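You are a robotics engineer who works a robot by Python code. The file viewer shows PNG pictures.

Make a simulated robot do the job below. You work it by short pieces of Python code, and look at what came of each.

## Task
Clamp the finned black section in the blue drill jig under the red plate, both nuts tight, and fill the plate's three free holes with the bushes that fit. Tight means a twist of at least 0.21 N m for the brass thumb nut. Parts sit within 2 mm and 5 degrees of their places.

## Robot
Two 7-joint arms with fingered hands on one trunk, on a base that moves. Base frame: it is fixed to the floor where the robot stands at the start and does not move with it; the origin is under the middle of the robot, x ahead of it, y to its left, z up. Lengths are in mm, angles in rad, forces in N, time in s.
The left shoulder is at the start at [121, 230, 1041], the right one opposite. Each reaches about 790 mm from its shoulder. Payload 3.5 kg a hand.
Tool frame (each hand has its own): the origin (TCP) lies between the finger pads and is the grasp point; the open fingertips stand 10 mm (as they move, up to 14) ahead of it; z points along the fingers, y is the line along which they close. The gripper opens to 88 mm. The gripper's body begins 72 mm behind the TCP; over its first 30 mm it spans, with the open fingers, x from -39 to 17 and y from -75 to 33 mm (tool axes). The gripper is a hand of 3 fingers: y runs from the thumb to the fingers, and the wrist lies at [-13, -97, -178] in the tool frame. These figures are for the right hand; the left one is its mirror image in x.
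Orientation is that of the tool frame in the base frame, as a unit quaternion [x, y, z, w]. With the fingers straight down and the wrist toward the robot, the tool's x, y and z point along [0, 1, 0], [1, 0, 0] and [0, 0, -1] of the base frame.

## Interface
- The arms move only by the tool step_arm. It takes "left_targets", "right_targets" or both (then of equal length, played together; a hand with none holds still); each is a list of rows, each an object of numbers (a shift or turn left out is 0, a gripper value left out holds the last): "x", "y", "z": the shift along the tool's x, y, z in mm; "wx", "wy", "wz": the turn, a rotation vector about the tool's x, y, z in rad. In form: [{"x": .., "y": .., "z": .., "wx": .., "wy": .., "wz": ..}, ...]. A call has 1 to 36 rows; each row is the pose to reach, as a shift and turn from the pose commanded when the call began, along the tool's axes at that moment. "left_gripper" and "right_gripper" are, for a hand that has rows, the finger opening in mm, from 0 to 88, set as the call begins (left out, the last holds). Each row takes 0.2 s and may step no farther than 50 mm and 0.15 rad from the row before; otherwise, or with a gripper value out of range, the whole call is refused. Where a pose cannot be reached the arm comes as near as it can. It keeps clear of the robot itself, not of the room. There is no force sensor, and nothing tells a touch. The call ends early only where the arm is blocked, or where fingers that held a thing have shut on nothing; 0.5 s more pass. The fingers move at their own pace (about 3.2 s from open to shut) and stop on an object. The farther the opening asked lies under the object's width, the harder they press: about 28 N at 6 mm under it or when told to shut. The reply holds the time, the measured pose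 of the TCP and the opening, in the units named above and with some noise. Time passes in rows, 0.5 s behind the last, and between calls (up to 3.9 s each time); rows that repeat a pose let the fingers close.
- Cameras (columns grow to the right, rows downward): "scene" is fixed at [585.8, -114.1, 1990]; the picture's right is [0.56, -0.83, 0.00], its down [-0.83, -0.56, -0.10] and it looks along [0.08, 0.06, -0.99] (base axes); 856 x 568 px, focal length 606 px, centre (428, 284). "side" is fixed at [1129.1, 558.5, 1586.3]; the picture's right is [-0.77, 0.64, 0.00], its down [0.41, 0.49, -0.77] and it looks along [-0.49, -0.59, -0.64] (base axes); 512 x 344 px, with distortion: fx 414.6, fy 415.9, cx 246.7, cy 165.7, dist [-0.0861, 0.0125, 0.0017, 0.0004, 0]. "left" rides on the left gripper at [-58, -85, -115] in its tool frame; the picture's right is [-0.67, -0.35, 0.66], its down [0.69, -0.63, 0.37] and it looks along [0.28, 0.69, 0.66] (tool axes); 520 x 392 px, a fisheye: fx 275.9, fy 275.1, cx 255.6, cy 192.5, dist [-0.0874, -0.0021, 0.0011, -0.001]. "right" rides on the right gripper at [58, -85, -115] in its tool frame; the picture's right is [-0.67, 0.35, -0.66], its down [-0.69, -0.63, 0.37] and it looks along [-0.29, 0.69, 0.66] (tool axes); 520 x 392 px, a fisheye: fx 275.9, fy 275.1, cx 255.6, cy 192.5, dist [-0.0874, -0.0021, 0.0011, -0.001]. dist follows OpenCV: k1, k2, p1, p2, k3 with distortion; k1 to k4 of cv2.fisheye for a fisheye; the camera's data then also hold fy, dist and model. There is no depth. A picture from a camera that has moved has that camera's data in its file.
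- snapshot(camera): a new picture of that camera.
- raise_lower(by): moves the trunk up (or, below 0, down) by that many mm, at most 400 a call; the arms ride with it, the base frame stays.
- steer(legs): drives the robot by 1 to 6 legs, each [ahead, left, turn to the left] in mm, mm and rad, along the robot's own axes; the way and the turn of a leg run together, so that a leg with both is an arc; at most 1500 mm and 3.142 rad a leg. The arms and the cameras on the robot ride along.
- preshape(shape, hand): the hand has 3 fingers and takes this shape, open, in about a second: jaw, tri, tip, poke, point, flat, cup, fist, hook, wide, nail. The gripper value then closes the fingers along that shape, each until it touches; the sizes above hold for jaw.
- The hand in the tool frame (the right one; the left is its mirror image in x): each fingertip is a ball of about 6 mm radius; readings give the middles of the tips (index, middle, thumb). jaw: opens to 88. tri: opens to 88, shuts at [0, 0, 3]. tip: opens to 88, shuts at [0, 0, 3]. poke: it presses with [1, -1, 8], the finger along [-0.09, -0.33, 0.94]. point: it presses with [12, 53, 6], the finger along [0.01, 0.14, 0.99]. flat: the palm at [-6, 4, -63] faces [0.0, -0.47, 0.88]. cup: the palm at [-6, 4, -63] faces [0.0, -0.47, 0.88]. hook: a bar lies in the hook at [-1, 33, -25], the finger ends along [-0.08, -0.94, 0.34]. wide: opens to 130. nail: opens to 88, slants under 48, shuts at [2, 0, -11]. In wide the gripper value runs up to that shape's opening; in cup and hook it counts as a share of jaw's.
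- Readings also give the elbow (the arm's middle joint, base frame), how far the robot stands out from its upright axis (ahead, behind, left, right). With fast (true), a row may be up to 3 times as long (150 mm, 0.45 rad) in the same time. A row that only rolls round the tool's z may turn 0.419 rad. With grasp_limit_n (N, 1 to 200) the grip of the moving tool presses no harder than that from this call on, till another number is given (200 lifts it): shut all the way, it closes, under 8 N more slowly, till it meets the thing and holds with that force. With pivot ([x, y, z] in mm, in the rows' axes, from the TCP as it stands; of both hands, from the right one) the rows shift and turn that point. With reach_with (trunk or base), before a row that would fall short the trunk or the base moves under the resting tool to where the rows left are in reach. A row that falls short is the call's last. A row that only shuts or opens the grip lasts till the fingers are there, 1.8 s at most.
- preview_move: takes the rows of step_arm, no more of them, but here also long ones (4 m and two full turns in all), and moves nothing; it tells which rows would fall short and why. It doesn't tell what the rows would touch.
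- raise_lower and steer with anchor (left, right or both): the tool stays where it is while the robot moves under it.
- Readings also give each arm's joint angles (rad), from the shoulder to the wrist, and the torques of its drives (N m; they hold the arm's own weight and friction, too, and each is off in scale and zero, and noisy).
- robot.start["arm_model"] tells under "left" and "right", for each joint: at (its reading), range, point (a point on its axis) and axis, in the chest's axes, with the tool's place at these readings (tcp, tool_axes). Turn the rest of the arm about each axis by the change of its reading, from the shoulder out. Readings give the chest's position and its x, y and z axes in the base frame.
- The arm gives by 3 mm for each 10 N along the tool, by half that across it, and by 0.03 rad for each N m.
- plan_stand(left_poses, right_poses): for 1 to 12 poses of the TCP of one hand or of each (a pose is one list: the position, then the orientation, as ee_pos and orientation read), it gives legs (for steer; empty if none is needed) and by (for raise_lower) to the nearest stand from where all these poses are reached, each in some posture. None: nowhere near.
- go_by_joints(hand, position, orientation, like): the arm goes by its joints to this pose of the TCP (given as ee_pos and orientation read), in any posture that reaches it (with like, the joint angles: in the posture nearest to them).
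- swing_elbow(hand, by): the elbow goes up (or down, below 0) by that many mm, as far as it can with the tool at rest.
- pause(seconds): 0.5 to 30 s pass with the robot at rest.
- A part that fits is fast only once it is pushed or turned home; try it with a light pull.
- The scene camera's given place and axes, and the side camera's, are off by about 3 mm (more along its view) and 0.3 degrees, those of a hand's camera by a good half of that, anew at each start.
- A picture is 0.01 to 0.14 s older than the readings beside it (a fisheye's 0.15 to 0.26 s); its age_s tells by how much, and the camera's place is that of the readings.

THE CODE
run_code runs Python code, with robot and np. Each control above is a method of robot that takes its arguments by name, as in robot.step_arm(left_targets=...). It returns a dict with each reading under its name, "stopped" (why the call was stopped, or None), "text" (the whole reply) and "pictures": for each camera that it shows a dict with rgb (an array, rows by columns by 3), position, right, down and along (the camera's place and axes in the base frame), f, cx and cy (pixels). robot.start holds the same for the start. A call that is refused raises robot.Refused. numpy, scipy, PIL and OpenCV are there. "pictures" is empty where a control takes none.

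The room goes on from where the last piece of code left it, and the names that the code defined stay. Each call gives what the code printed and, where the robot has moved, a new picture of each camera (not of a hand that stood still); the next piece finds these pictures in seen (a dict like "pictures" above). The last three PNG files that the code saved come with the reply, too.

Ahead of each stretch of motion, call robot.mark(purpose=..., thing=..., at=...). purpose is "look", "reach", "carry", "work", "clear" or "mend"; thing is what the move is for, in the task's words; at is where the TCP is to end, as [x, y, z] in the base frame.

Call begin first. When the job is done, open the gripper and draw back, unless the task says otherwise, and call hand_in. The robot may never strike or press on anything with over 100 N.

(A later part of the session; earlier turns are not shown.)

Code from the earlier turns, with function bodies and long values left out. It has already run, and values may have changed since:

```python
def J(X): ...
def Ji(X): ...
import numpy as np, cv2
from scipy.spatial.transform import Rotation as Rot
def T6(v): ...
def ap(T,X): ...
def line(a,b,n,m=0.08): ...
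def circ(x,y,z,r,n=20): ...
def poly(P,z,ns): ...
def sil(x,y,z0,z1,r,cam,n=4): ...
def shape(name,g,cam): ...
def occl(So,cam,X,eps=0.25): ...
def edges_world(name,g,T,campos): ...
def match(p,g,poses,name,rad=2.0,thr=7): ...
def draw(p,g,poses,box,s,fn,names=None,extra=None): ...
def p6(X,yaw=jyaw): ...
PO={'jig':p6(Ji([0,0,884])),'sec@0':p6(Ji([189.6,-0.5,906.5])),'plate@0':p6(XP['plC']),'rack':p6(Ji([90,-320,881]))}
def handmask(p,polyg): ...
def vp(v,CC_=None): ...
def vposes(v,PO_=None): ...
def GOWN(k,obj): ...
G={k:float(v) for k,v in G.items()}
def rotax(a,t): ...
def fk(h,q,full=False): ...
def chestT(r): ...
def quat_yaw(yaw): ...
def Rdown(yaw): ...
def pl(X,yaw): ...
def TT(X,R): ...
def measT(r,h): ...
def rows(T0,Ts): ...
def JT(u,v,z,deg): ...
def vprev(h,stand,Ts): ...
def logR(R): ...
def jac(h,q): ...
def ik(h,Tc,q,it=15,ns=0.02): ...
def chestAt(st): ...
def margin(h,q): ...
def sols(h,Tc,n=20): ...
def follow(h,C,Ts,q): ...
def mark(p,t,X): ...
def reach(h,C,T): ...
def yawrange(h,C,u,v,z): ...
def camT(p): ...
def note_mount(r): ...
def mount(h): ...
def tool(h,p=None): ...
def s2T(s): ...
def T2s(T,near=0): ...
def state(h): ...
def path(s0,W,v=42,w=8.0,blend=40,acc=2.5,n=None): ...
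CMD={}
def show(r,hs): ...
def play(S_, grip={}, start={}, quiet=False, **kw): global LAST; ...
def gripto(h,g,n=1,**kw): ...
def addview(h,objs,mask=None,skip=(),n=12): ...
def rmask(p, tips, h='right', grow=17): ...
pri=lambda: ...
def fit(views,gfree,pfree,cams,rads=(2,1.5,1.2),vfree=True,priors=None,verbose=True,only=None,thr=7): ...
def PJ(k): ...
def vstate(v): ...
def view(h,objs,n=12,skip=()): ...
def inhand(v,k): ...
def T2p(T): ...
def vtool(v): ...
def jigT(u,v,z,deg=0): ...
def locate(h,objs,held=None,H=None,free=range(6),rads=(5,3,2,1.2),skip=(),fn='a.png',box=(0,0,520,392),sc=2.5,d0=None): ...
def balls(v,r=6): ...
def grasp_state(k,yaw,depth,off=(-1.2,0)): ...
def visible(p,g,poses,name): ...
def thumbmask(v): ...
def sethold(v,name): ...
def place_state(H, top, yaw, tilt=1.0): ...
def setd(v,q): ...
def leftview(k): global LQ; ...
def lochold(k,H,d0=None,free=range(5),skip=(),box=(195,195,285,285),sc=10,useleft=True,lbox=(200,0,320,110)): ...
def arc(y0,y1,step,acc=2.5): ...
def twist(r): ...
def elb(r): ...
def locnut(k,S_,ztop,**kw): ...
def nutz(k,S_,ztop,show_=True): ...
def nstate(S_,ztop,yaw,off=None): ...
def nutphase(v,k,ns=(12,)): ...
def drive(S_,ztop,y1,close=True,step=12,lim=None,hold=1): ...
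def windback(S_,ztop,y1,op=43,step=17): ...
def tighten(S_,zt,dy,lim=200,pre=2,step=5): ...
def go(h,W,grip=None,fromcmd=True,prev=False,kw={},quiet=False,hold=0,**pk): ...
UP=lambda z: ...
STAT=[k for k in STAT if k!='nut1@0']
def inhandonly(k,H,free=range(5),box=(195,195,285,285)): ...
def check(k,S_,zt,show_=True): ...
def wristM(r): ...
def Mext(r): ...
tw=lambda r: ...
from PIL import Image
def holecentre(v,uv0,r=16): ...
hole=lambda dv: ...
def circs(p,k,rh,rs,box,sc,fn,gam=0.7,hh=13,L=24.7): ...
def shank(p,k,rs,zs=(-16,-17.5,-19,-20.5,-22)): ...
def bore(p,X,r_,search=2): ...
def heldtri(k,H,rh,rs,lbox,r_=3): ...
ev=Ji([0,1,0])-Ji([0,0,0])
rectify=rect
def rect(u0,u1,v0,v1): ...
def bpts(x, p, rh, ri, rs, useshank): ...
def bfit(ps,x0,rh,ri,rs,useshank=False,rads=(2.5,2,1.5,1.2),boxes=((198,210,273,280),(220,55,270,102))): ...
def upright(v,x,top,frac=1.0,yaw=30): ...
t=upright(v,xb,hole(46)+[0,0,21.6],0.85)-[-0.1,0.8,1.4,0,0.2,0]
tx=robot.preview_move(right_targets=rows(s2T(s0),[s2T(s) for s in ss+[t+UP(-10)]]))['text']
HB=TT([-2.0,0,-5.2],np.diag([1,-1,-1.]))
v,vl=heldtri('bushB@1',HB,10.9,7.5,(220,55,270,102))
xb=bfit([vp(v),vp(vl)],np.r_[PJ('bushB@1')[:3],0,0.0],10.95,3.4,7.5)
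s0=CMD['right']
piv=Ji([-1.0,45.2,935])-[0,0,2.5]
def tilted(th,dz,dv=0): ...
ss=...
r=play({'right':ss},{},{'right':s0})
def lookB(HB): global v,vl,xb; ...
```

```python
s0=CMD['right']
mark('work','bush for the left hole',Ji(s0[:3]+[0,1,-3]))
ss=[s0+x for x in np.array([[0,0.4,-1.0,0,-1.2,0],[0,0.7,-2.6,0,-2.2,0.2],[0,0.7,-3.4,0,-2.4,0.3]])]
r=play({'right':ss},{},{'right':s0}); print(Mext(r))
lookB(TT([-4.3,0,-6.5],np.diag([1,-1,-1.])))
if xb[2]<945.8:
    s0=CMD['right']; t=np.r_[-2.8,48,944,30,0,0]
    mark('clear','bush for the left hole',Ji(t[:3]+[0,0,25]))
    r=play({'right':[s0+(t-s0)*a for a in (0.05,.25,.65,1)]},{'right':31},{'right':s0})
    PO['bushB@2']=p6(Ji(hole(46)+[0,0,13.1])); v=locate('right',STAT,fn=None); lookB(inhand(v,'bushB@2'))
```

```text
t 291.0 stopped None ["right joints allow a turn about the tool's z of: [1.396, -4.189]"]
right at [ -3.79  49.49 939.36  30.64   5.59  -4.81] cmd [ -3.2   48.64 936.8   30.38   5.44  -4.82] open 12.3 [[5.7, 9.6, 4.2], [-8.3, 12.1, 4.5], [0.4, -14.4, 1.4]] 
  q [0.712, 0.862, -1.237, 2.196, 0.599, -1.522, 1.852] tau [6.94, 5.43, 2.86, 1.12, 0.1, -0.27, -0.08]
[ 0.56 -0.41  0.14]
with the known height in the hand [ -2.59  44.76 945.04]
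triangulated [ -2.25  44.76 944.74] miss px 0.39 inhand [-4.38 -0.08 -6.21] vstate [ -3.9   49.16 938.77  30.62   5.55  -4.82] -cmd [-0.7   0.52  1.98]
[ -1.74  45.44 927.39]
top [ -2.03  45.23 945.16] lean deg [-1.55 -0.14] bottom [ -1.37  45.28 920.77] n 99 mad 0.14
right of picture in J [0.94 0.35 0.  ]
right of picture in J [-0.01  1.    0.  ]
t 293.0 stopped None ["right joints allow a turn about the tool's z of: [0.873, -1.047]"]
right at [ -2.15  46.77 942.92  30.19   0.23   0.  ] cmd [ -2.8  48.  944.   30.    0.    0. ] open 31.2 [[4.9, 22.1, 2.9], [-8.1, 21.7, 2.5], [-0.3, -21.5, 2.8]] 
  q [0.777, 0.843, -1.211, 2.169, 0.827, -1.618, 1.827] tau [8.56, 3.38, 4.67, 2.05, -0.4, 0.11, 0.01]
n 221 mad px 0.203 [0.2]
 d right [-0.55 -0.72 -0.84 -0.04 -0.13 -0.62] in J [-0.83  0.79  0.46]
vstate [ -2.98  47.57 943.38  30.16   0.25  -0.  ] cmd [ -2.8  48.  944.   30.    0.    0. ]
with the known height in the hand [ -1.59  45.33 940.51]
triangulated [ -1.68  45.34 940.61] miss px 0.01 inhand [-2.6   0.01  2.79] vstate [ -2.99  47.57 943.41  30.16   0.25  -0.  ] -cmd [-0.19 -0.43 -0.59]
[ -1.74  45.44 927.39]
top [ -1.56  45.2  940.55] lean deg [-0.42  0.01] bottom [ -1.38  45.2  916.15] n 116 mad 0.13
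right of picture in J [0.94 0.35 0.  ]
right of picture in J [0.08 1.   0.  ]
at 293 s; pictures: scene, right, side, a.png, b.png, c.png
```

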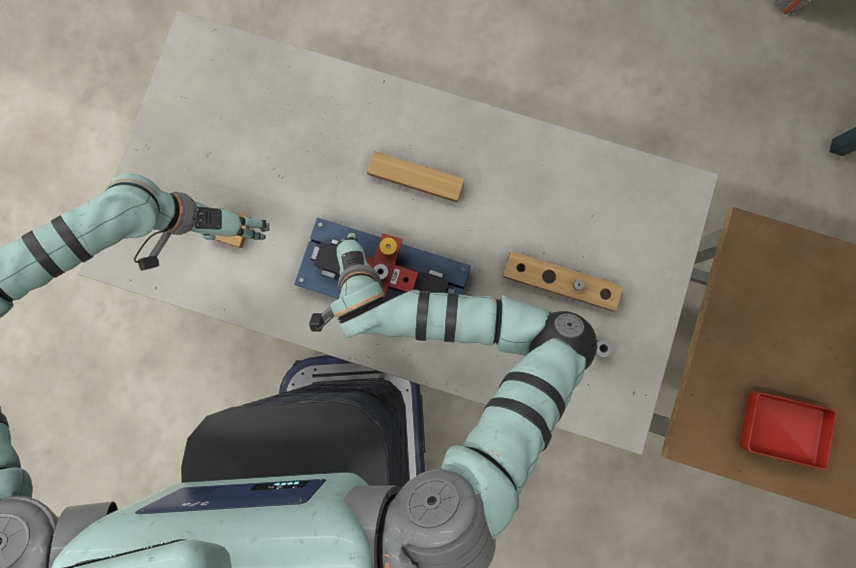

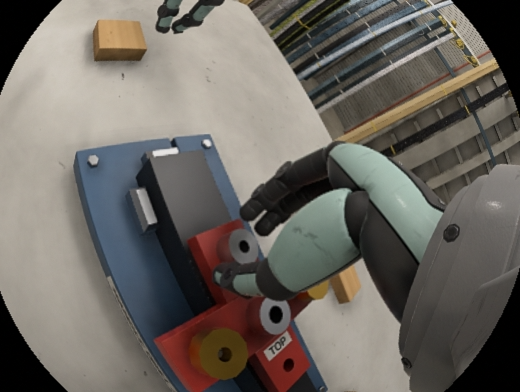

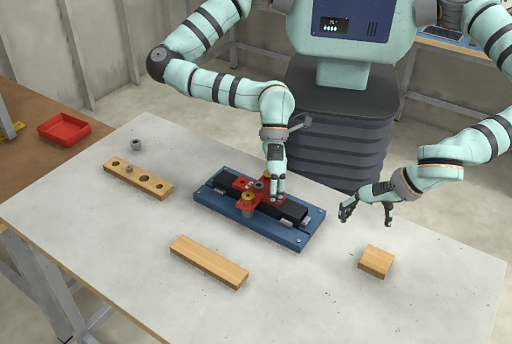

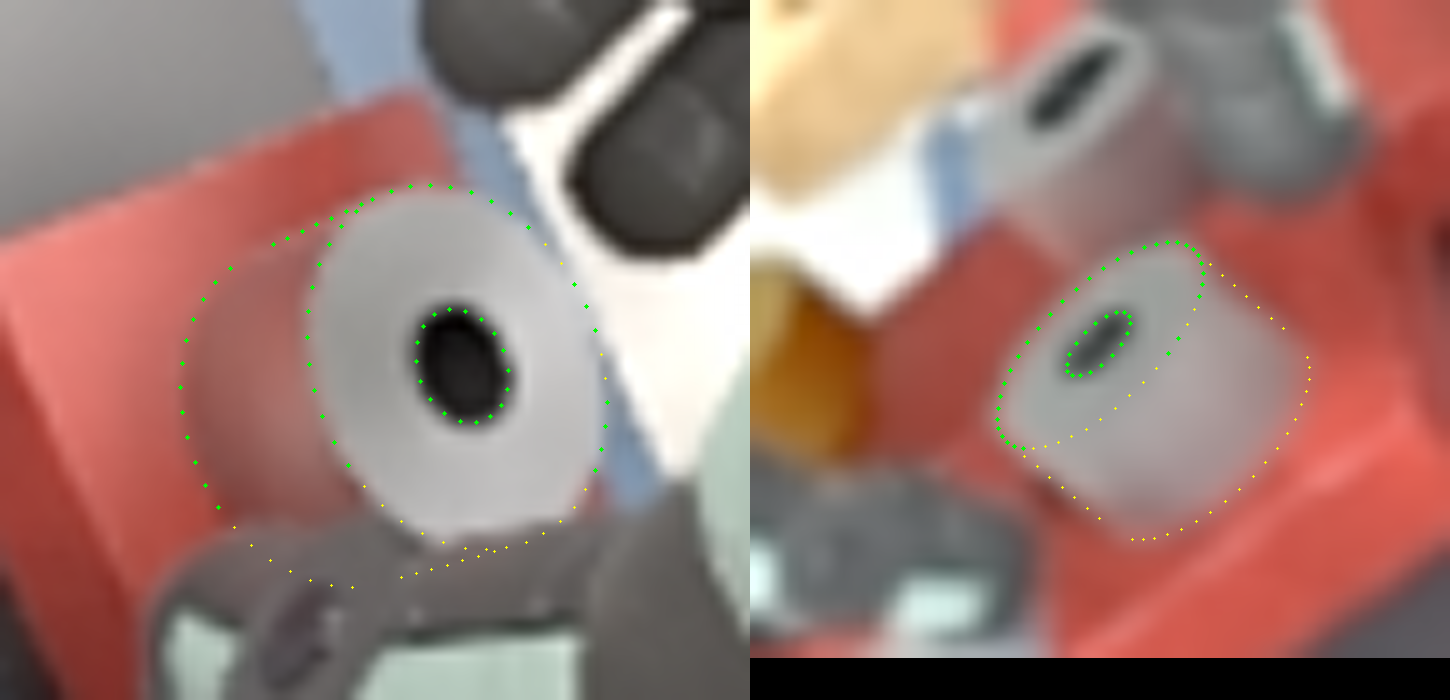

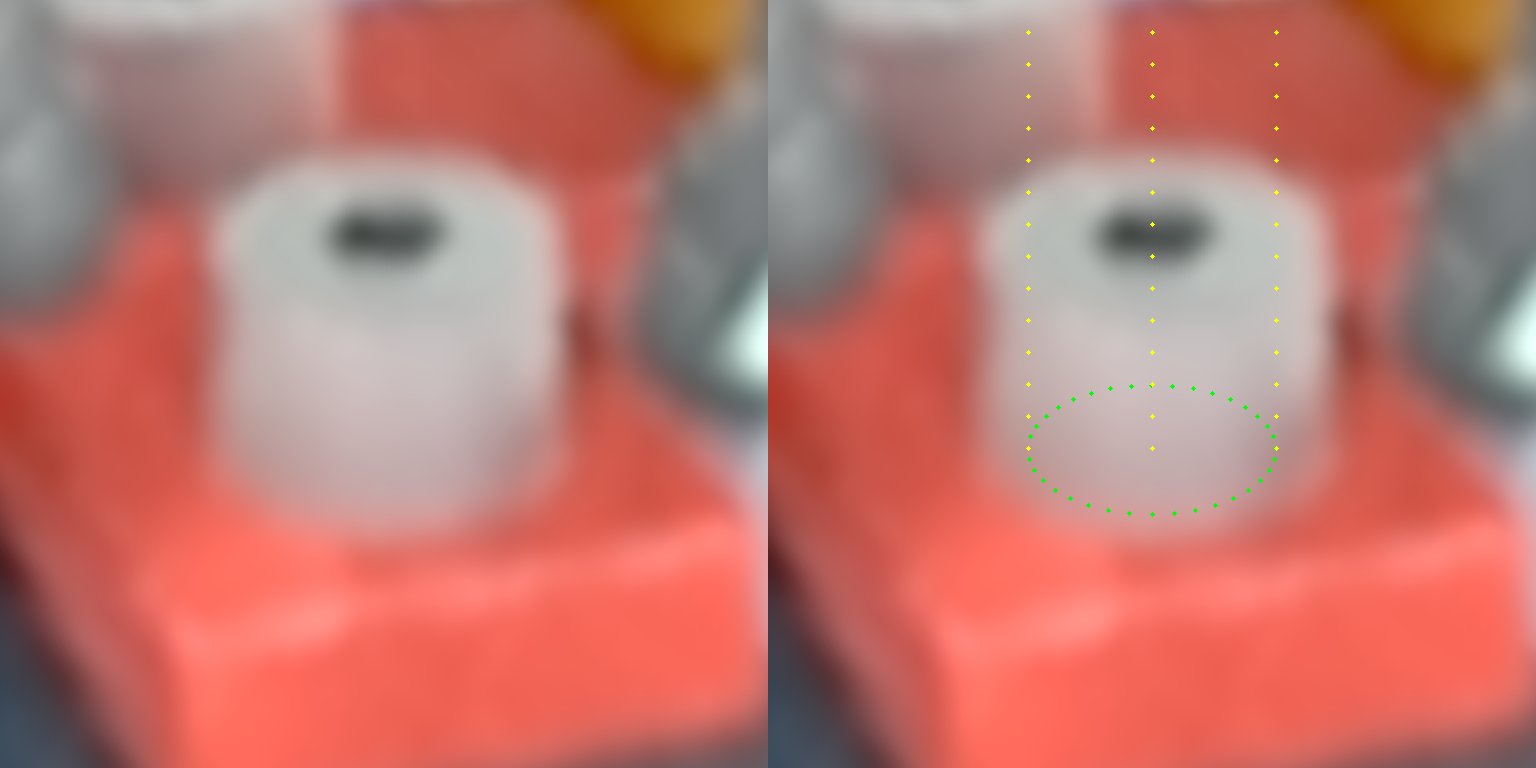

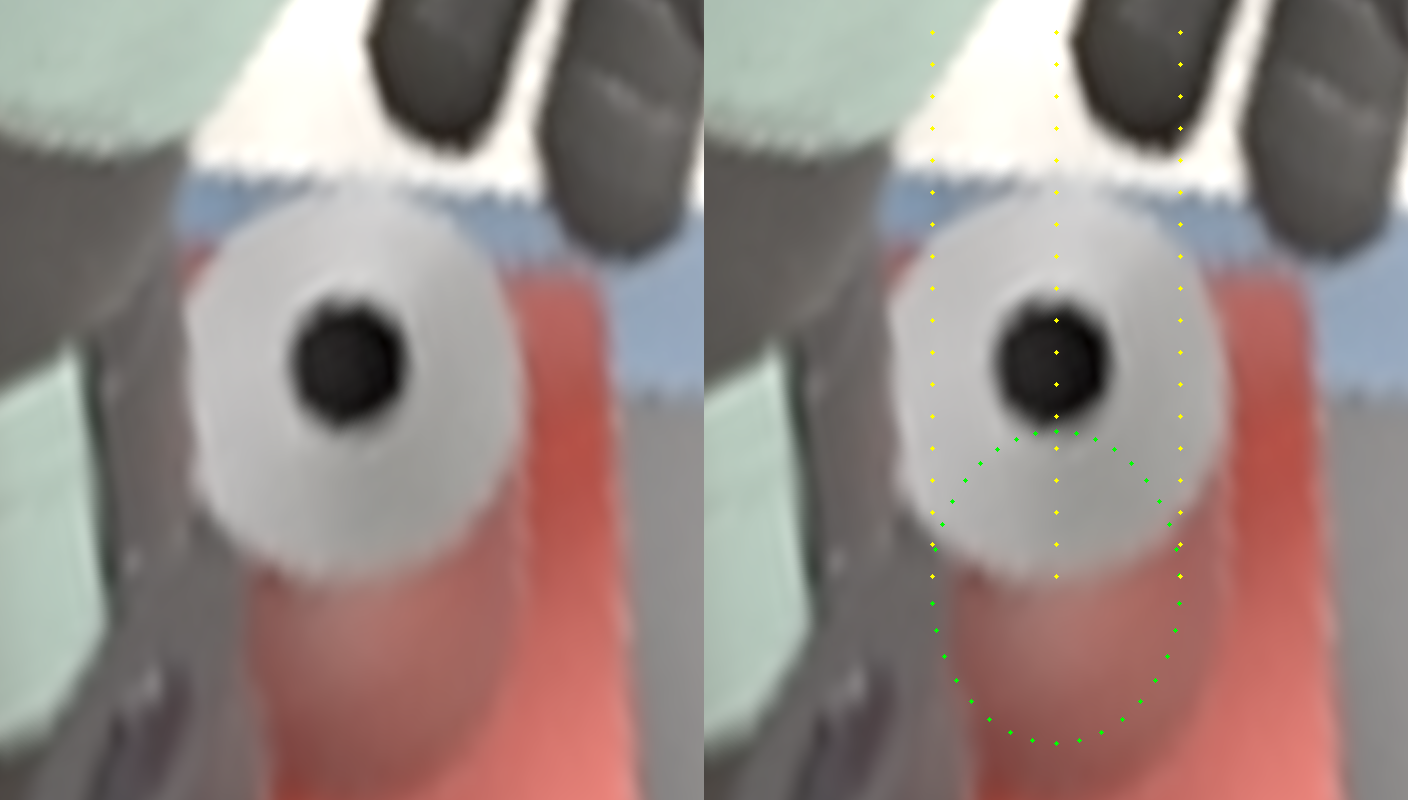

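```python
PO['bushB@2']=p6(Ji([-1.6,45.3,940.55])); STAT.append('bushB@2')
s0=CMD['right']; g=grasp_state('bushC@0',28,2.0,(-1.5,-0.6))
W=[s0+UP(30),np.r_[25,-90,972,30,0,0],np.r_[g[:2]+[-2,6],945,28,0,0],g+UP(15)]
ss=list(path(s0,W,blend=30)); ss.append(ss[-1]); print(np.round(ss,0)[:4])
tx=robot.preview_move(right_targets=rows(s2T(s0),[s2T(s) for s in ss]))['text']; print(tx)
if tx.startswith('every'):
    mark('reach','bush for the right hole',Ji(g[:3]))
    r=play({'right':ss},{},{'right':s0})
    v=locate('right',STAT)
    print(inhand(v,'bushC@0')[:3,3])
    draw(vp(v),G,vposes(v),(185,195,285,295),9,'b.png')
```

```text
[[ -3.  48. 960.  30.   0.   0.]
 [  2.  23. 974.  30.   0.   0.]
 [ 10. -16. 973.  30.   0.   0.]
 [ 18. -55. 973.  30.   0.   0.]]
every row is in reach
right fingertips at the last pose, as now bent (base frame): [[842.0, -256.0, 903.0], [852.0, -266.0, 903.0], [814.0, -291.0, 903.0]]
t 296.8 stopped None ["right joints allow a turn about the tool's z of: [1.92, 0.0]"]
right at [  86.39 -340.23  906.4    27.95    0.03    0.08] cmd [  88.14 -345.23  907.29   28.      0.      0.  ] open 31.2 [[4.9, 22.1, 2.9], [-8.1, 21.7, 2.5], [-0.3, -21.5, 2.8]] 
  q [0.293, 1.707, -1.143, 1.782, 0.536, -0.072, 1.108] tau [4.85, 12.36, 3.81, -0.63, -0.01, 0.23, 0.05]
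n 127 mad px 0.195 [0.2]
 d right [-1.07  1.49  2.62 -1.35 -4.48 -1.89] in J [ 0.94 -0.69 -2.98]
vstate [  87.82 -340.99  903.86   27.84    0.1    -0.18] cmd [  88.14 -345.23  907.29   28.      0.      0.  ]
[-5.41 -2.33  9.56]
at 297 s; pictures: scene, right, side, a.png, b.png
```

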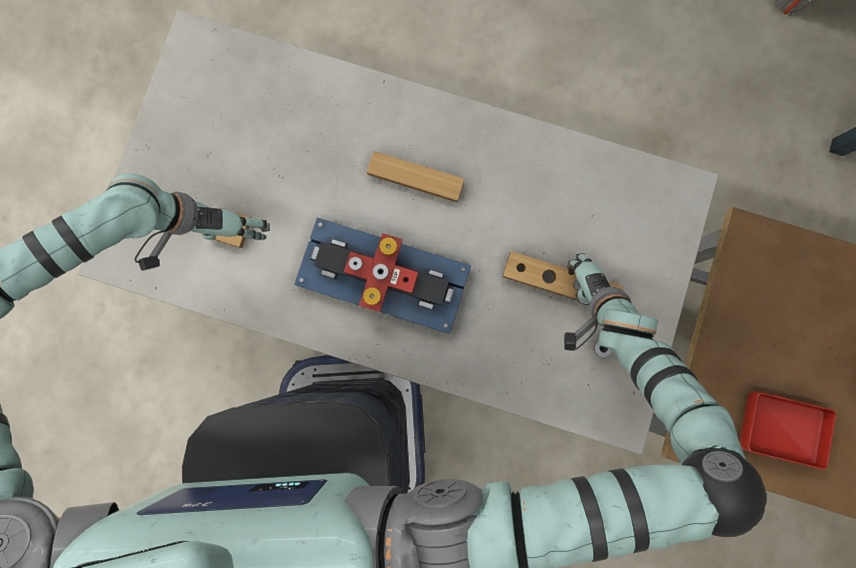

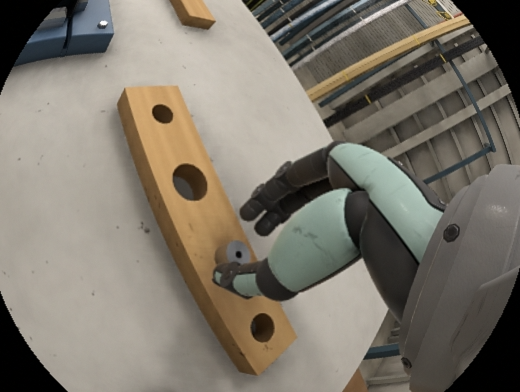

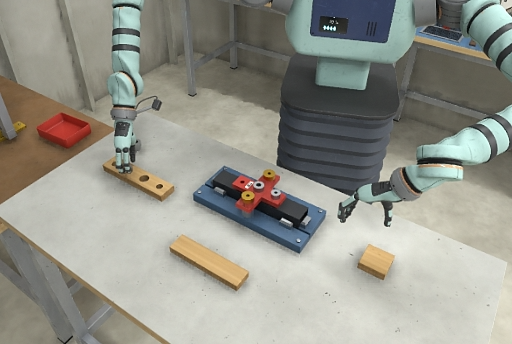

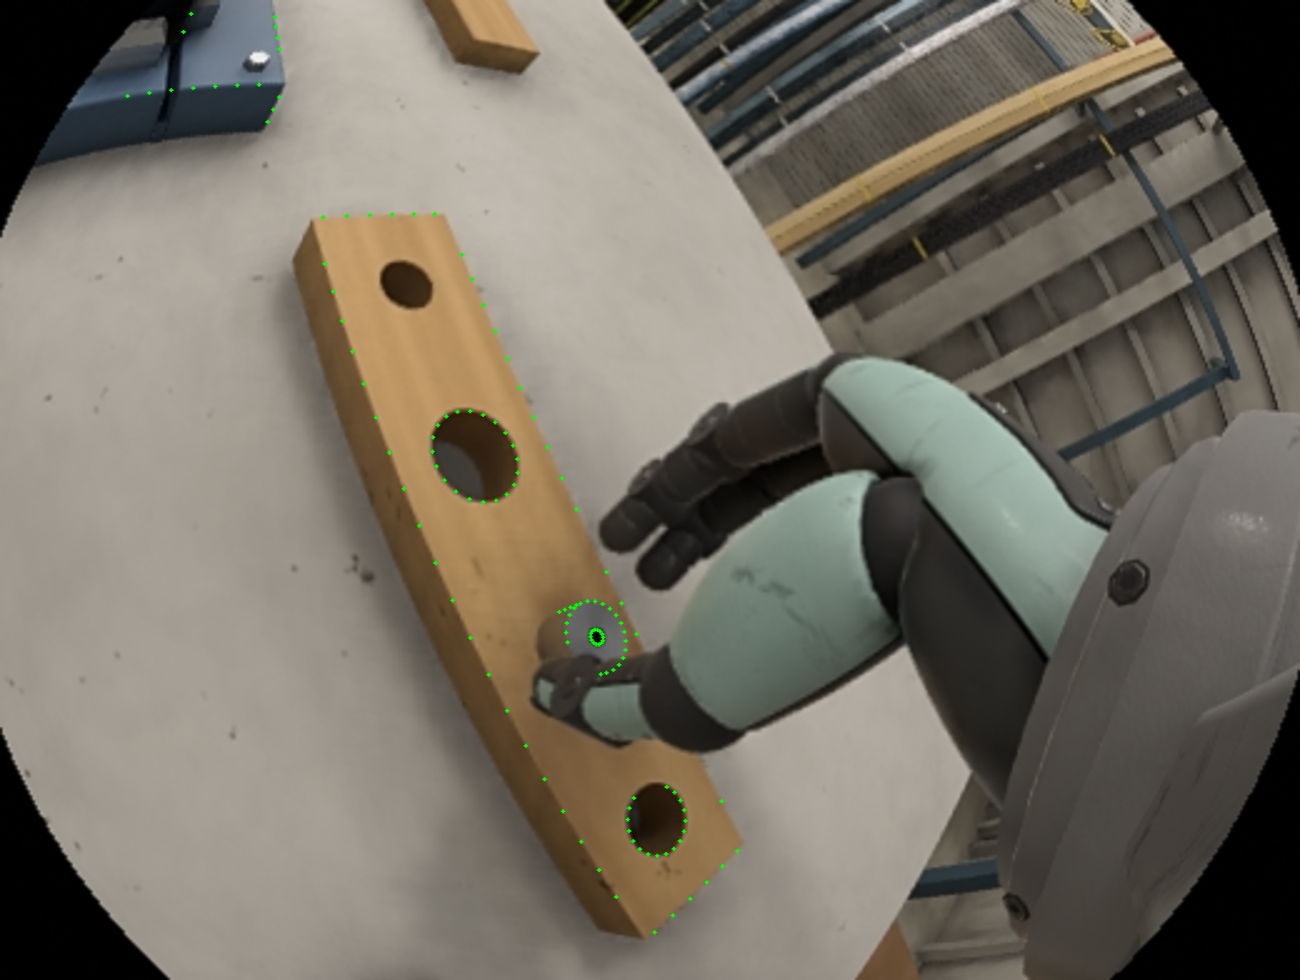

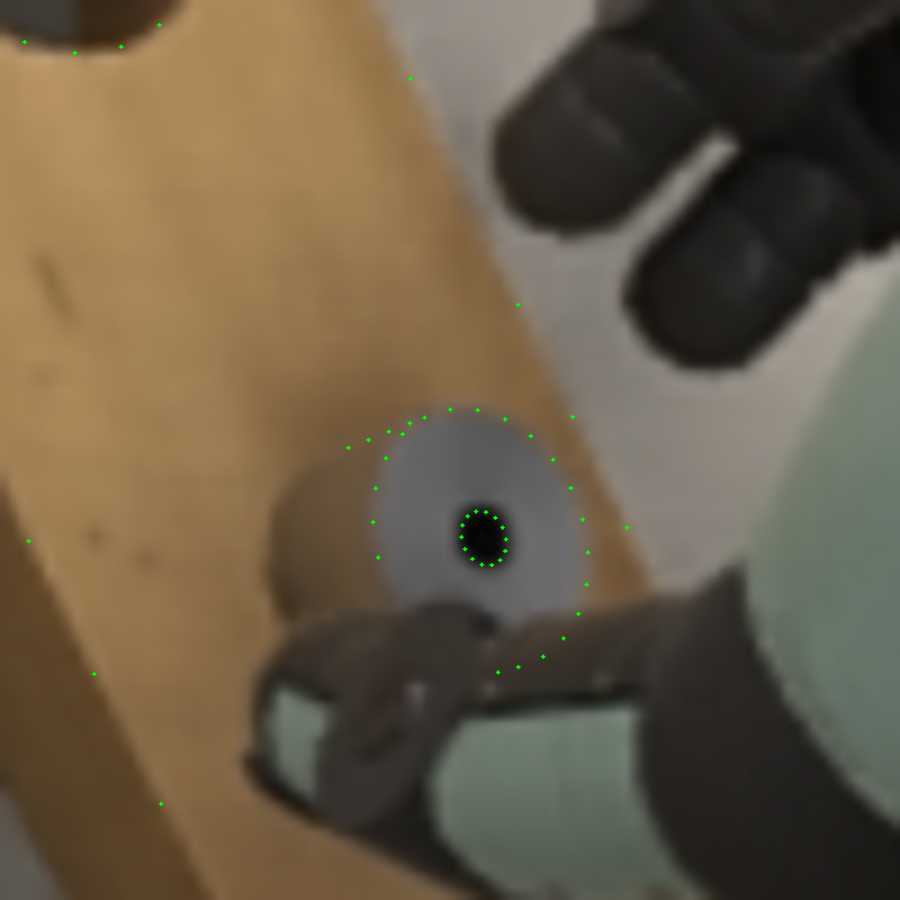

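```python
s0=CMD['right']; gg=grasp_state('bushC@0',24,1.6,(-1.3,-0.6)); e=gg[:3]-vstate(v)[:3]; print(e)
d=np.r_[0.85*e[:2],0,-4,0,0]
ss=[s0+d*.7+UP(e[2]*.25),s0+d+UP(e[2]*.75),s0+d+UP(e[2]),s0+d+UP(e[2])]
tx=robot.preview_move(right_targets=rows(s2T(s0),[s2T(s) for s in ss]))['text']; print(tx)
if tx.startswith('every'):
    r=play({'right':ss},{},{'right':s0})
    v=locate('right',STAT,fn=None); print(inhand(v,'bushC@0')[:3,3])
    draw(vp(v),G,vposes(v),(185,195,285,295),9,'b.png')
```

```text
[  0.51  -4.42 -11.17]
every row is in reach
right fingertips at the last pose, as now bent (base frame): [[845.0, -261.0, 891.0], [854.0, -271.0, 891.0], [814.0, -293.0, 891.0]]
t 297.9 stopped None ["right joints allow a turn about the tool's z of: [3.316, -5.061]"]
right at [  88.1  -347.84  896.59   24.24    0.08    0.31] cmd [  88.58 -348.99  896.12   24.      0.      0.  ] open 31.2 [[4.9, 22.1, 2.9], [-8.1, 21.7, 2.5], [-0.3, -21.5, 2.8]] 
  q [0.201, 1.672, -1.044, 1.756, 0.52, -0.117, 1.168] tau [3.91, 11.85, 4.41, -0.77, -0.11, 0.15, 0.04]
n 124 mad px 0.195 [0.2]
 d right [-1.14 -0.62  1.37 -4.94 -3.83 -1.94] in J [ 0.53  1.12 -1.43]
vstate [  89.28 -346.29  895.67   24.27    0.27   -0.02] cmd [  88.58 -348.99  896.12   24.      0.      0.  ]
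[-0.11 -1.11  1.38]
at 298 s; pictures: scene, right, side, b.png
```

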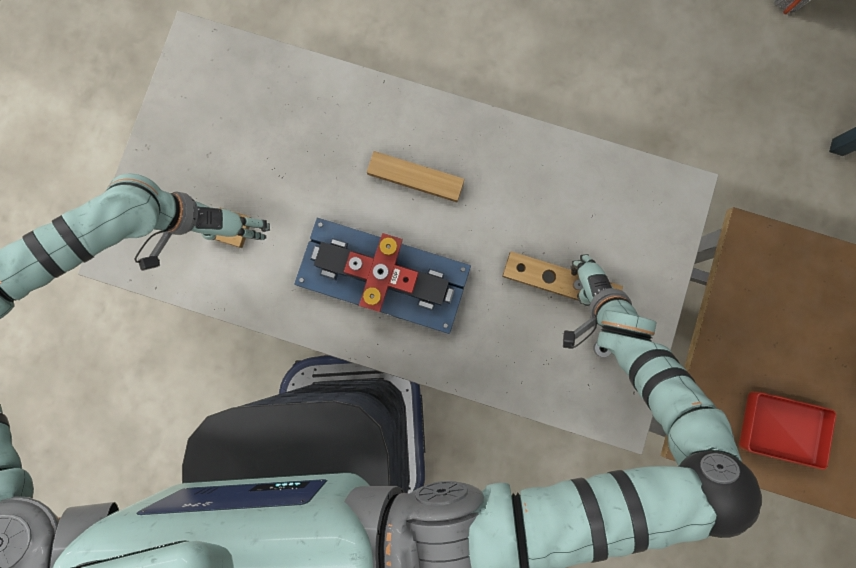

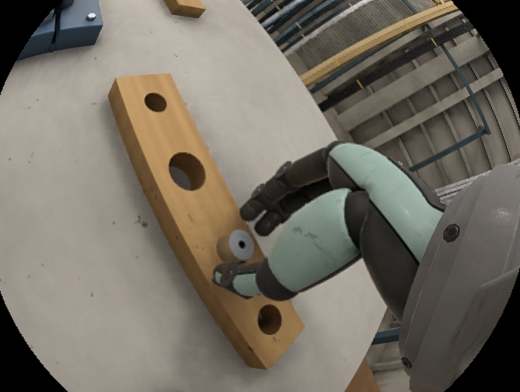

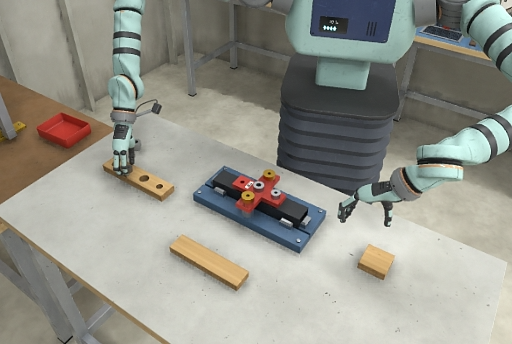

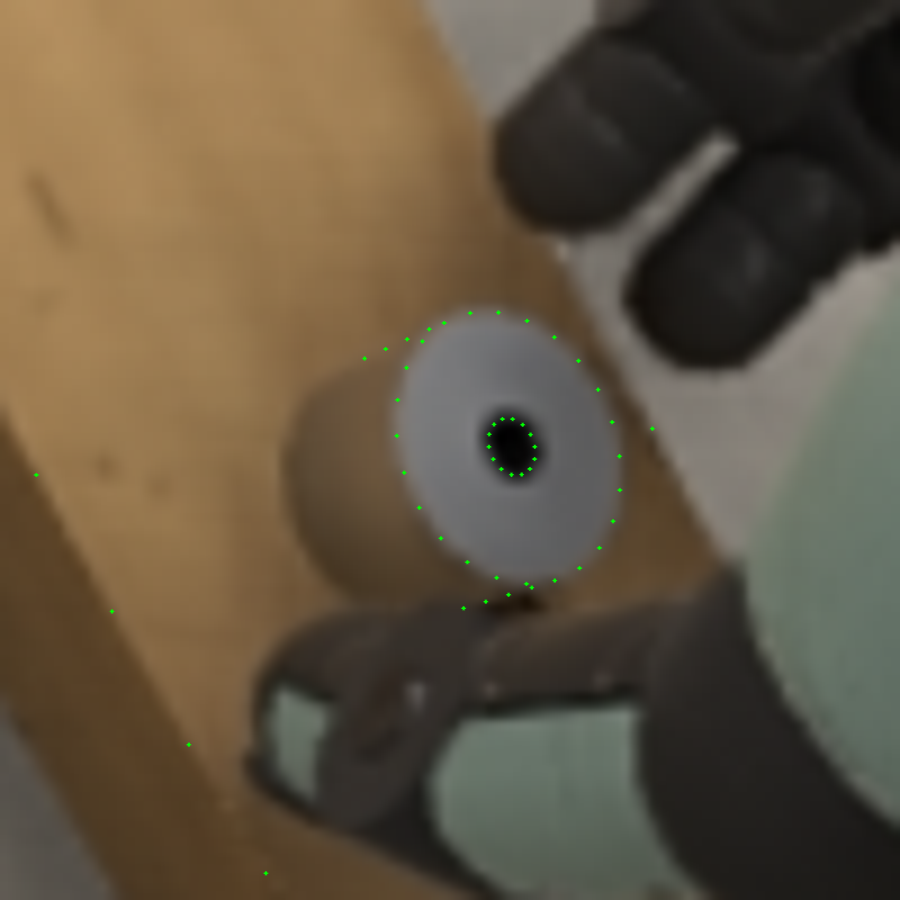

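```python
s0=CMD['right']; ey=np.array([np.cos(np.radians(24)),np.sin(np.radians(24))]); ex=np.array([-ey[1],ey[0]])
t=s0+np.r_[0.9*ex-0.3*ey,-3.2,0,0,0]
r=play({'right':[t]*5},{'right':0},{'right':s0},grasp_limit_n=9)
STAT.remove('bushC@0')
v=locate('right',STAT,fn=None); zin=vstate(v)[2]-894.45; print(zin)
HC=inhandonly('bushC@1',TT([-1.8,-0.8,zin],np.diag([1,-1,-1.])),free=[0,1]); print(Mext(r))
```

```text
t 299.3 stopped None ["right joints allow a turn about the tool's z of: [3.316, -4.887]"]
right at [  88.9  -347.01  892.57   24.37    0.17    0.3 ] cmd [  87.94 -348.29  892.92   24.      0.      0.  ] open 12.3 [[5.4, 11.8, 2.6], [-10.2, 10.5, 3.3], [1.5, -11.8, 1.8]] 
  q [0.194, 1.662, -1.037, 1.749, 0.515, -0.119, 1.168] tau [4.41, 12.4, 4.88, -0.53, -0.12, 0.19, 0.07]
n 83 mad px 0.186 [0.19]
 d right [-1.01 -0.83  0.48 -1.55 -4.98 -0.82] in J [-0.01  1.22 -0.67]
vstate [  89.46 -345.92  892.41   24.3     0.17    0.  ] cmd [  87.94 -348.29  892.92   24.      0.      0.  ]
-2.035138692687042
inhand [ 0.07 -1.01 -2.03] [ 0. -0.]
[-0.86 -0.29  0.24]
at 299 s; pictures: scene, right, side, a.png
```

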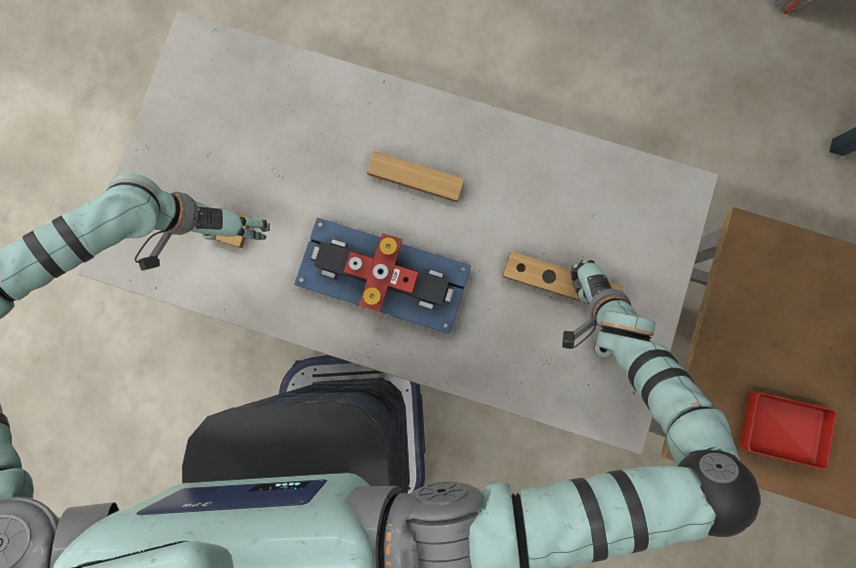

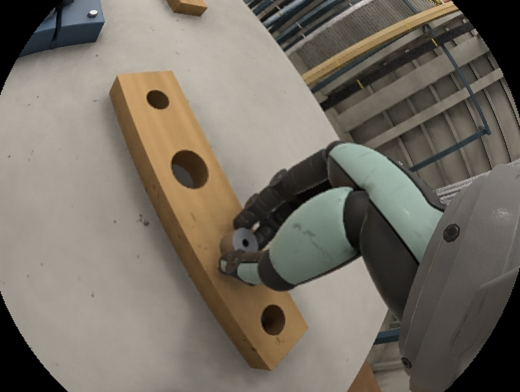

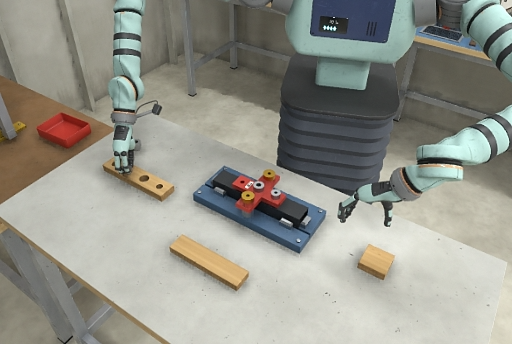

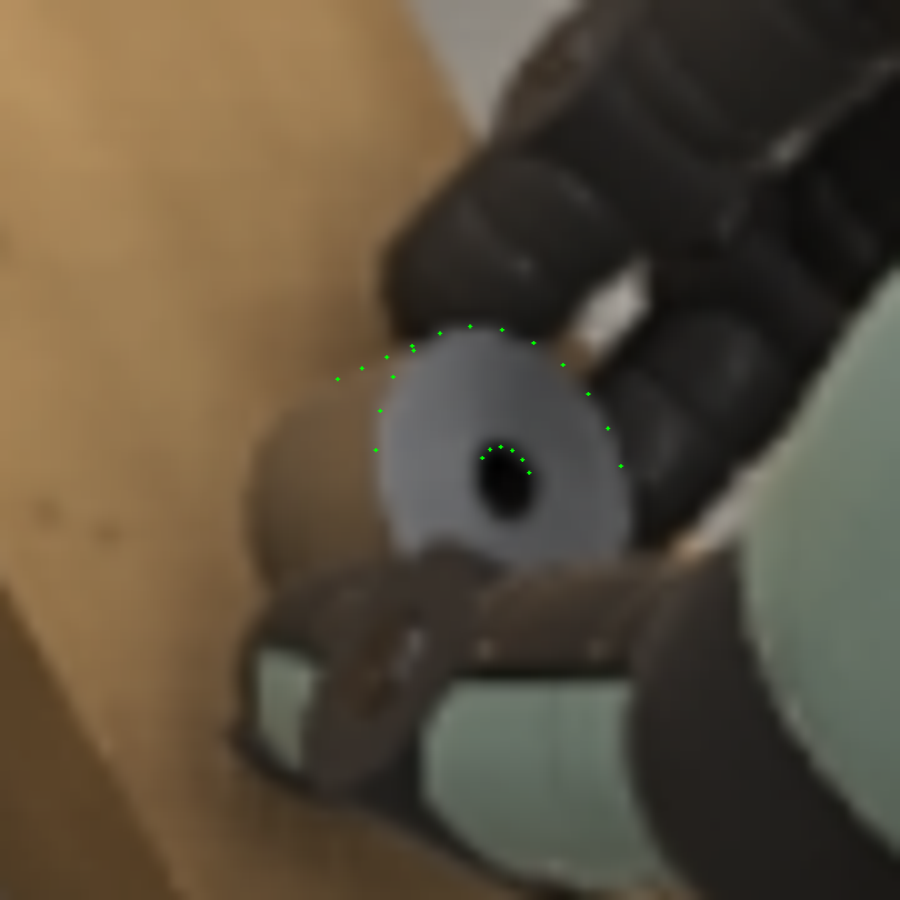

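```python
t=place_state(TT([-0.7,-1,-2.0],np.diag([1,-1,-1.])),hole(-46)+[0,0,24.5+4],26,0)
s0=CMD['right']; b=s0.copy()
pre=[b+UP(1.5),b+UP(6),b+UP(13),b+UP(23)]
W=[b+[-6,22,64,0,0,0],np.r_[t[:2]+[2,-10],976,26,0,0],t+UP(4)]
ss=pre+list(path(pre[-1],W,blend=30))+[t+UP(1),t,t]; print(np.round(ss,0))
tx=robot.preview_move(right_targets=rows(s2T(s0),[s2T(s) for s in ss]))['text']; print(tx)
def lookC(H,x0=None,shk=False):
    global v,vl,xb
    v,vl=heldtri('bushC@1',H,8.95,5,(220,22,270,69),r_=2); print('hole',hole(-46))
    xb=bfit([vp(v),vp(vl)],np.r_[PJ('bushC@1')[:3],0,0.0] if x0 is None else x0,8.97,2.05,5,useshank=shk,boxes=((198,210,273,280),(220,22,270,69)))
    Image.fromarray(rectify(vp(vl),Ji(hole(-46)),hw=24,z0=-12,z1=36,sc=16,rr_=5.2)).save('b.png'); Image.fromarray(rectify(vp(v),Ji(hole(-46)),z0=-10,z1=40,sc=16,rr_=5.2)).save('c.png')
if tx.startswith('every'):
    mark('carry','bush for the right hole',Ji(t[:3]-[0,0,16]))
    r=play({'right':ss},{},{'right':s0})
    lookC(HC)
```

```text
[[  88. -348.  894.   24.    0.    0.]
 [  88. -348.  899.   24.    0.    0.]
 [  88. -348.  906.   24.    0.    0.]
 [  88. -348.  916.   24.    0.    0.]
 [  86. -341.  930.   24.    0.    0.]
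 [  80. -320.  954.   24.    0.    0.]
 [  69. -281.  960.   24.    0.    0.]
 [  57. -242.  963.   25.    0.    0.]
 [  45. -203.  966.   25.    0.    0.]
 [  34. -164.  968.   25.    0.    0.]
 [  22. -125.  971.   25.    0.    0.]
 [  10.  -86.  974.   26.    0.    0.]
 [   1.  -55.  971.   26.    0.    0.]
 [  -1.  -45.  958.   26.    0.    0.]
 [  -1.  -45.  955.   26.    0.    0.]
 [  -1.  -45.  954.   26.    0.   -0.]
 [  -1.  -45.  954.   26.    0.   -0.]]
every row is in reach
right fingertips at the last pose, as now bent (base frame): [[666.0, -1.0, 950.0], [674.0, -14.0, 950.0], [650.0, -20.0, 951.0]]
t 302.8 stopped None ["right joints allow a turn about the tool's z of: [0.873, -0.873]"]
right at [ -1.79 -46.62 954.79  26.15  -0.07   0.15] cmd [ -0.58 -45.49 954.12  26.     0.    -0.  ] open 10.4 [[5.4, 11.8, 2.6], [-9.1, 9.6, 3.0], [-0.6, -11.3, 1.6]] 
  q [0.539, 1.11, -1.021, 2.354, 0.799, -1.539, 1.745] tau [6.54, 6.22, 4.55, 2.32, -0.39, 0.14, 0.02]
with the known height in the hand [ -0.5  -46.05 958.16]
triangulated [ -1.18 -45.95 958.91] miss px 0.56 inhand [-0.18  0.66 -2.78] vstate [ -1.86 -46.08 956.14  26.06   0.     0.16] -cmd [-1.28 -0.6   2.02]
hole [ -1.17 -46.55 927.62]
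top [ -0.66 -46.06 958.26] lean deg [ 1.26 -0.02] bottom [ -1.2  -46.06 933.87] n 96 mad 0.26
right of picture in J [0.96 0.27 0.  ]
right of picture in J [0.14 0.99 0.  ]
at 303 s; pictures: scene, right, side, a.png, b.png, c.png
```

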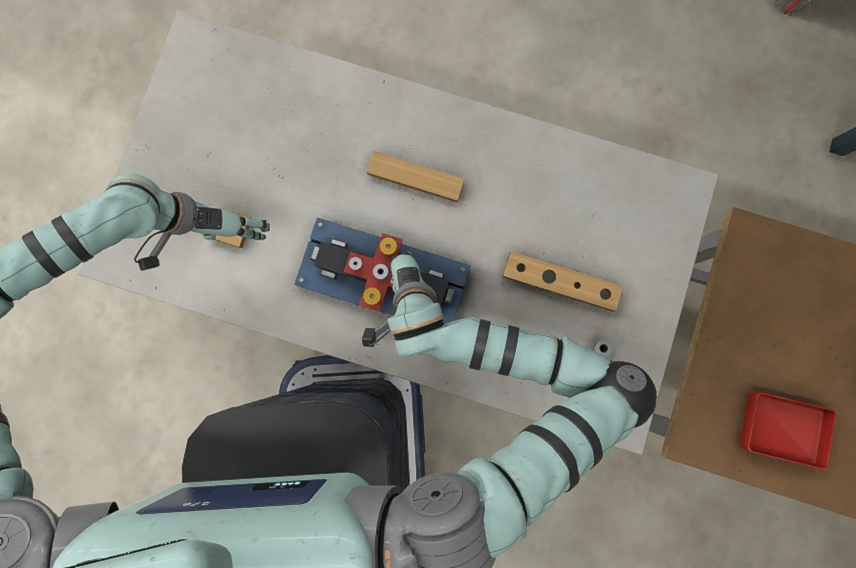

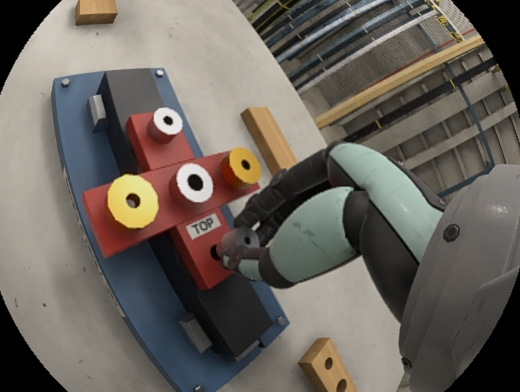

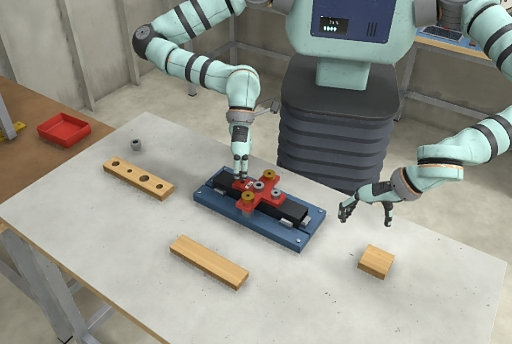

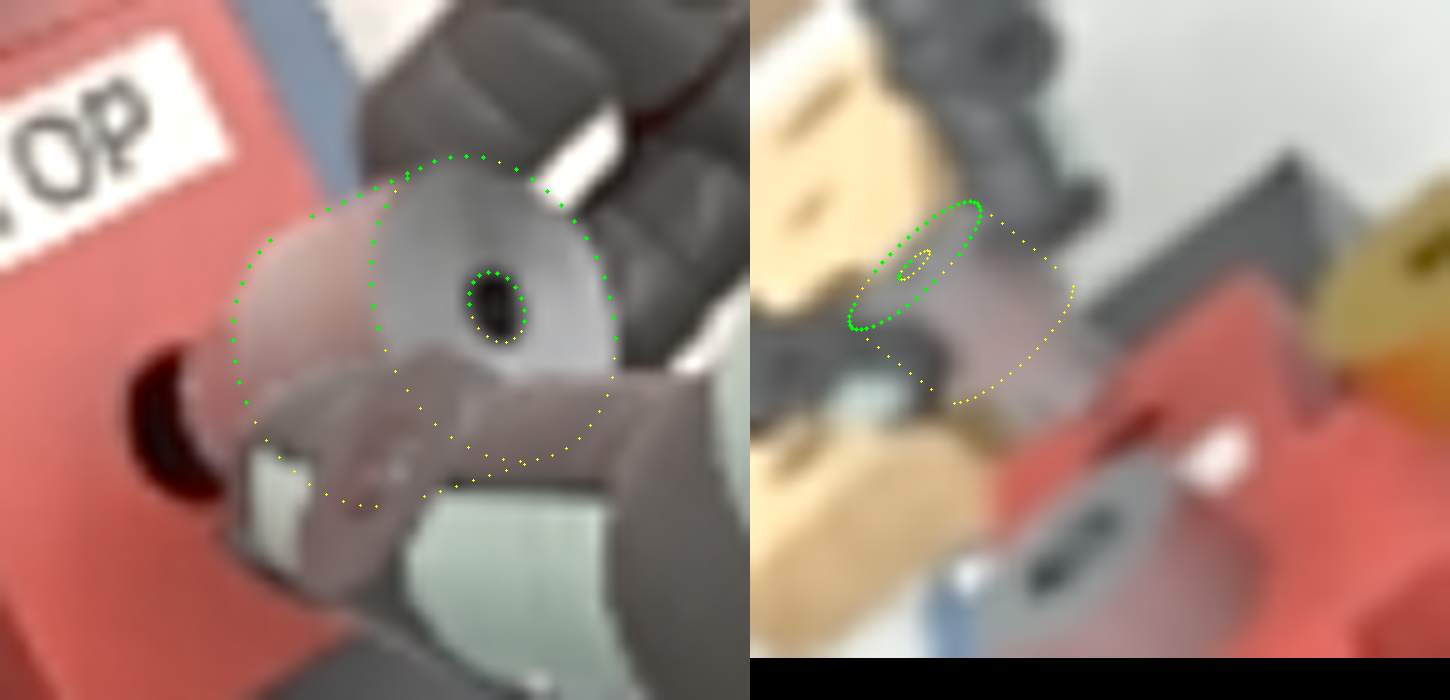

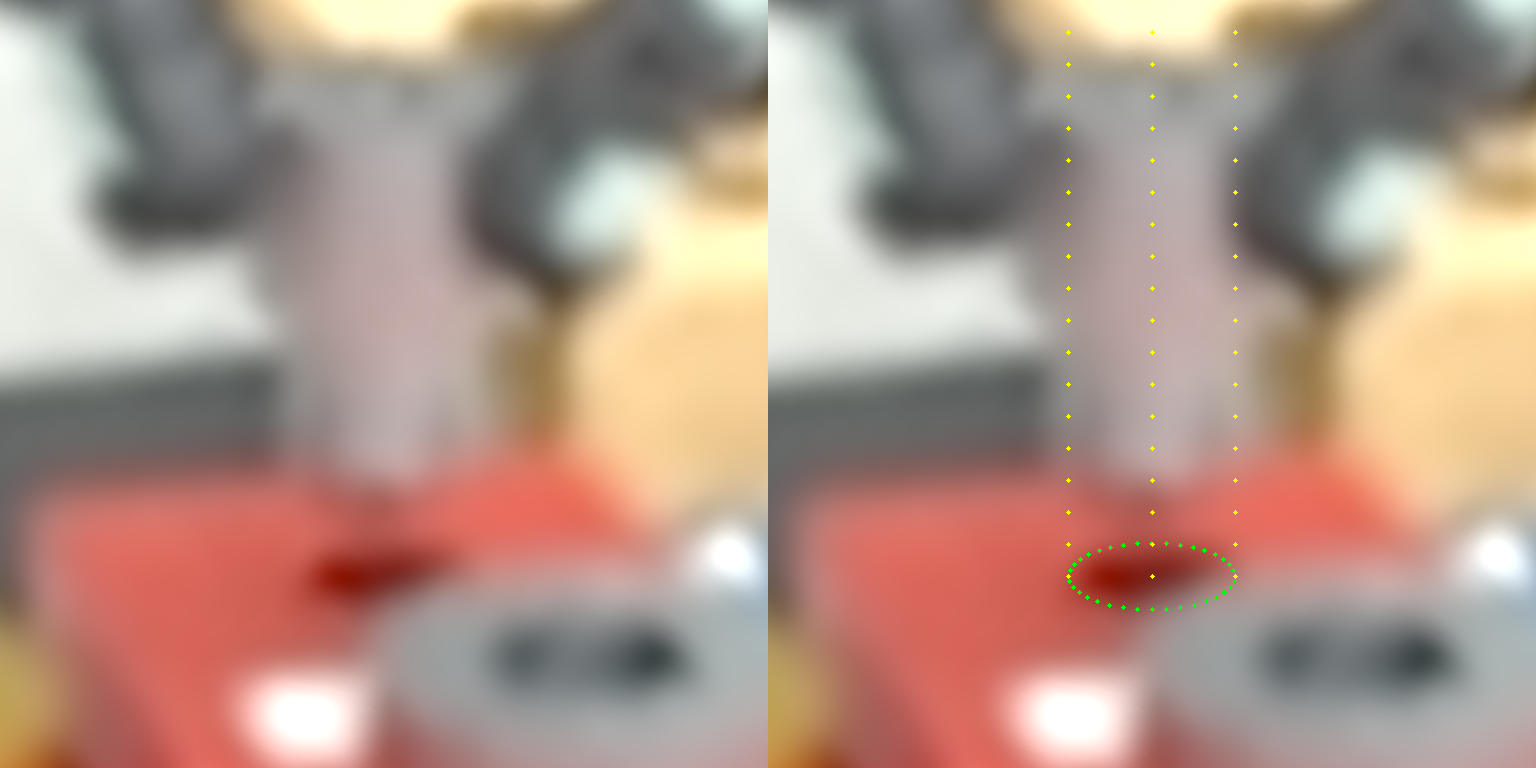

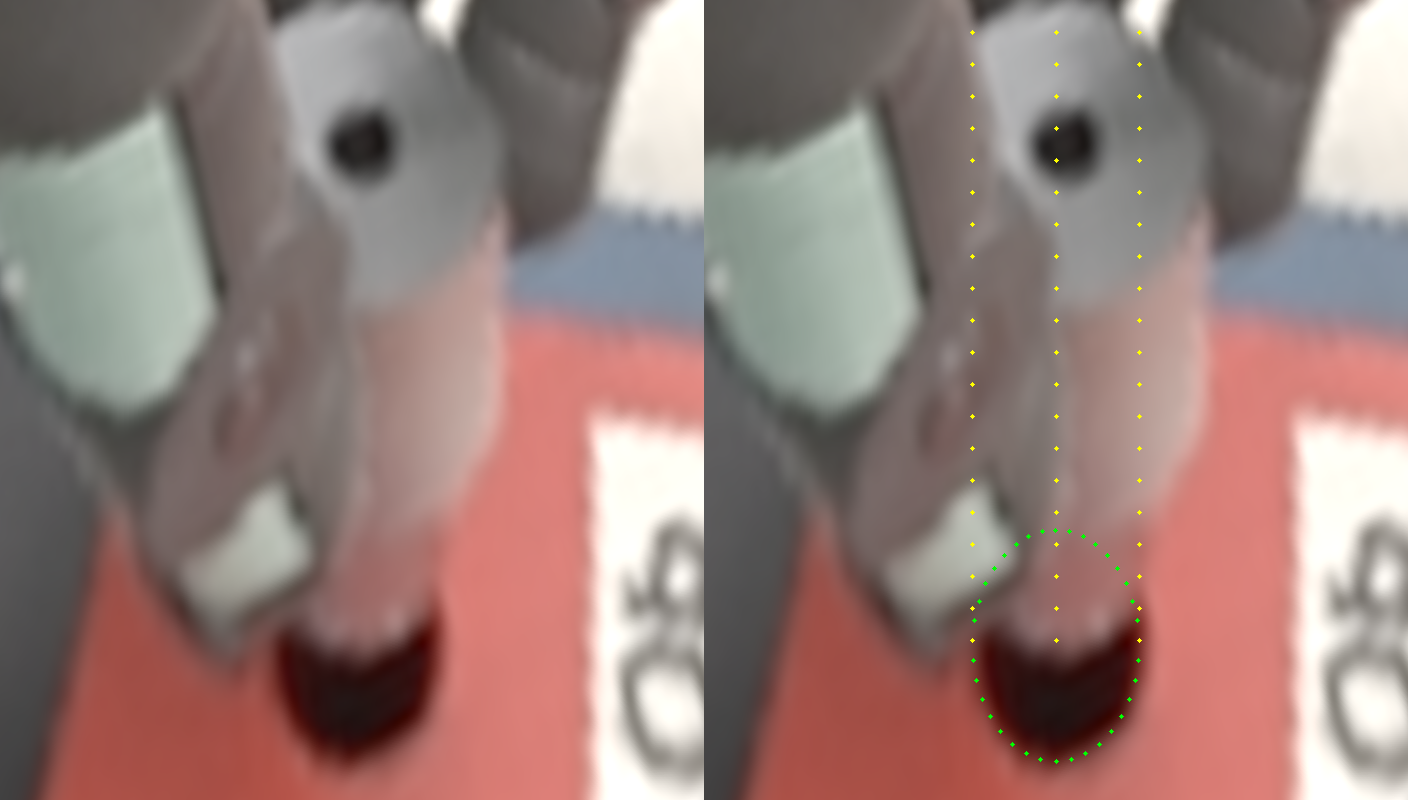

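```python
HC=TT([-0.4,1.0,-2.2],np.diag([1,-1,-1.]))
s0=CMD['right']; d=np.r_[-0.2,-0.3,0,0,0,-0.8]
ss=[s0+d*.6+UP(-2.5),s0+d+UP(-5.3),s0+d+UP(-6.5),s0+d+UP(-6.6)]
r=play({'right':ss},{},{'right':s0}); print(Mext(r)); lookC(HC)
```

```text
t 303.8 stopped None ["right joints allow a turn about the tool's z of: [0.873, -0.873]"]
right at [ -1.67 -46.4  947.42  26.05   0.27  -0.53] cmd [ -0.78 -45.79 947.52  26.     0.    -0.8 ] open 10.5 [[5.4, 11.8, 2.6], [-9.1, 9.6, 3.0], [-0.6, -11.3, 1.6]] 
  q [0.518, 1.101, -1.028, 2.342, 0.75, -1.52, 1.74] tau [6.76, 6.29, 4.48, 2.2, -0.28, -0.01, 0.07]
[ 0.06 -0.05  0.06]
with the known height in the hand [  0.51 -45.59 950.51]
triangulated [ -0.25 -45.5  951.31] miss px 0.01 inhand [-0.27  0.8  -3.  ] vstate [ -1.05 -45.59 948.3   26.09   0.32  -0.52] -cmd [-0.27  0.2   0.78]
hole [ -1.17 -46.55 927.62]
top [  0.46 -45.38 950.62] lean deg [2.66 2.24] bottom [ -0.68 -46.33 926.27] n 92 mad 0.21
right of picture in J [0.96 0.27 0.  ]
right of picture in J [0.14 0.99 0.  ]
at 304 s; pictures: scene, right, side, a.png, b.png, c.png
```

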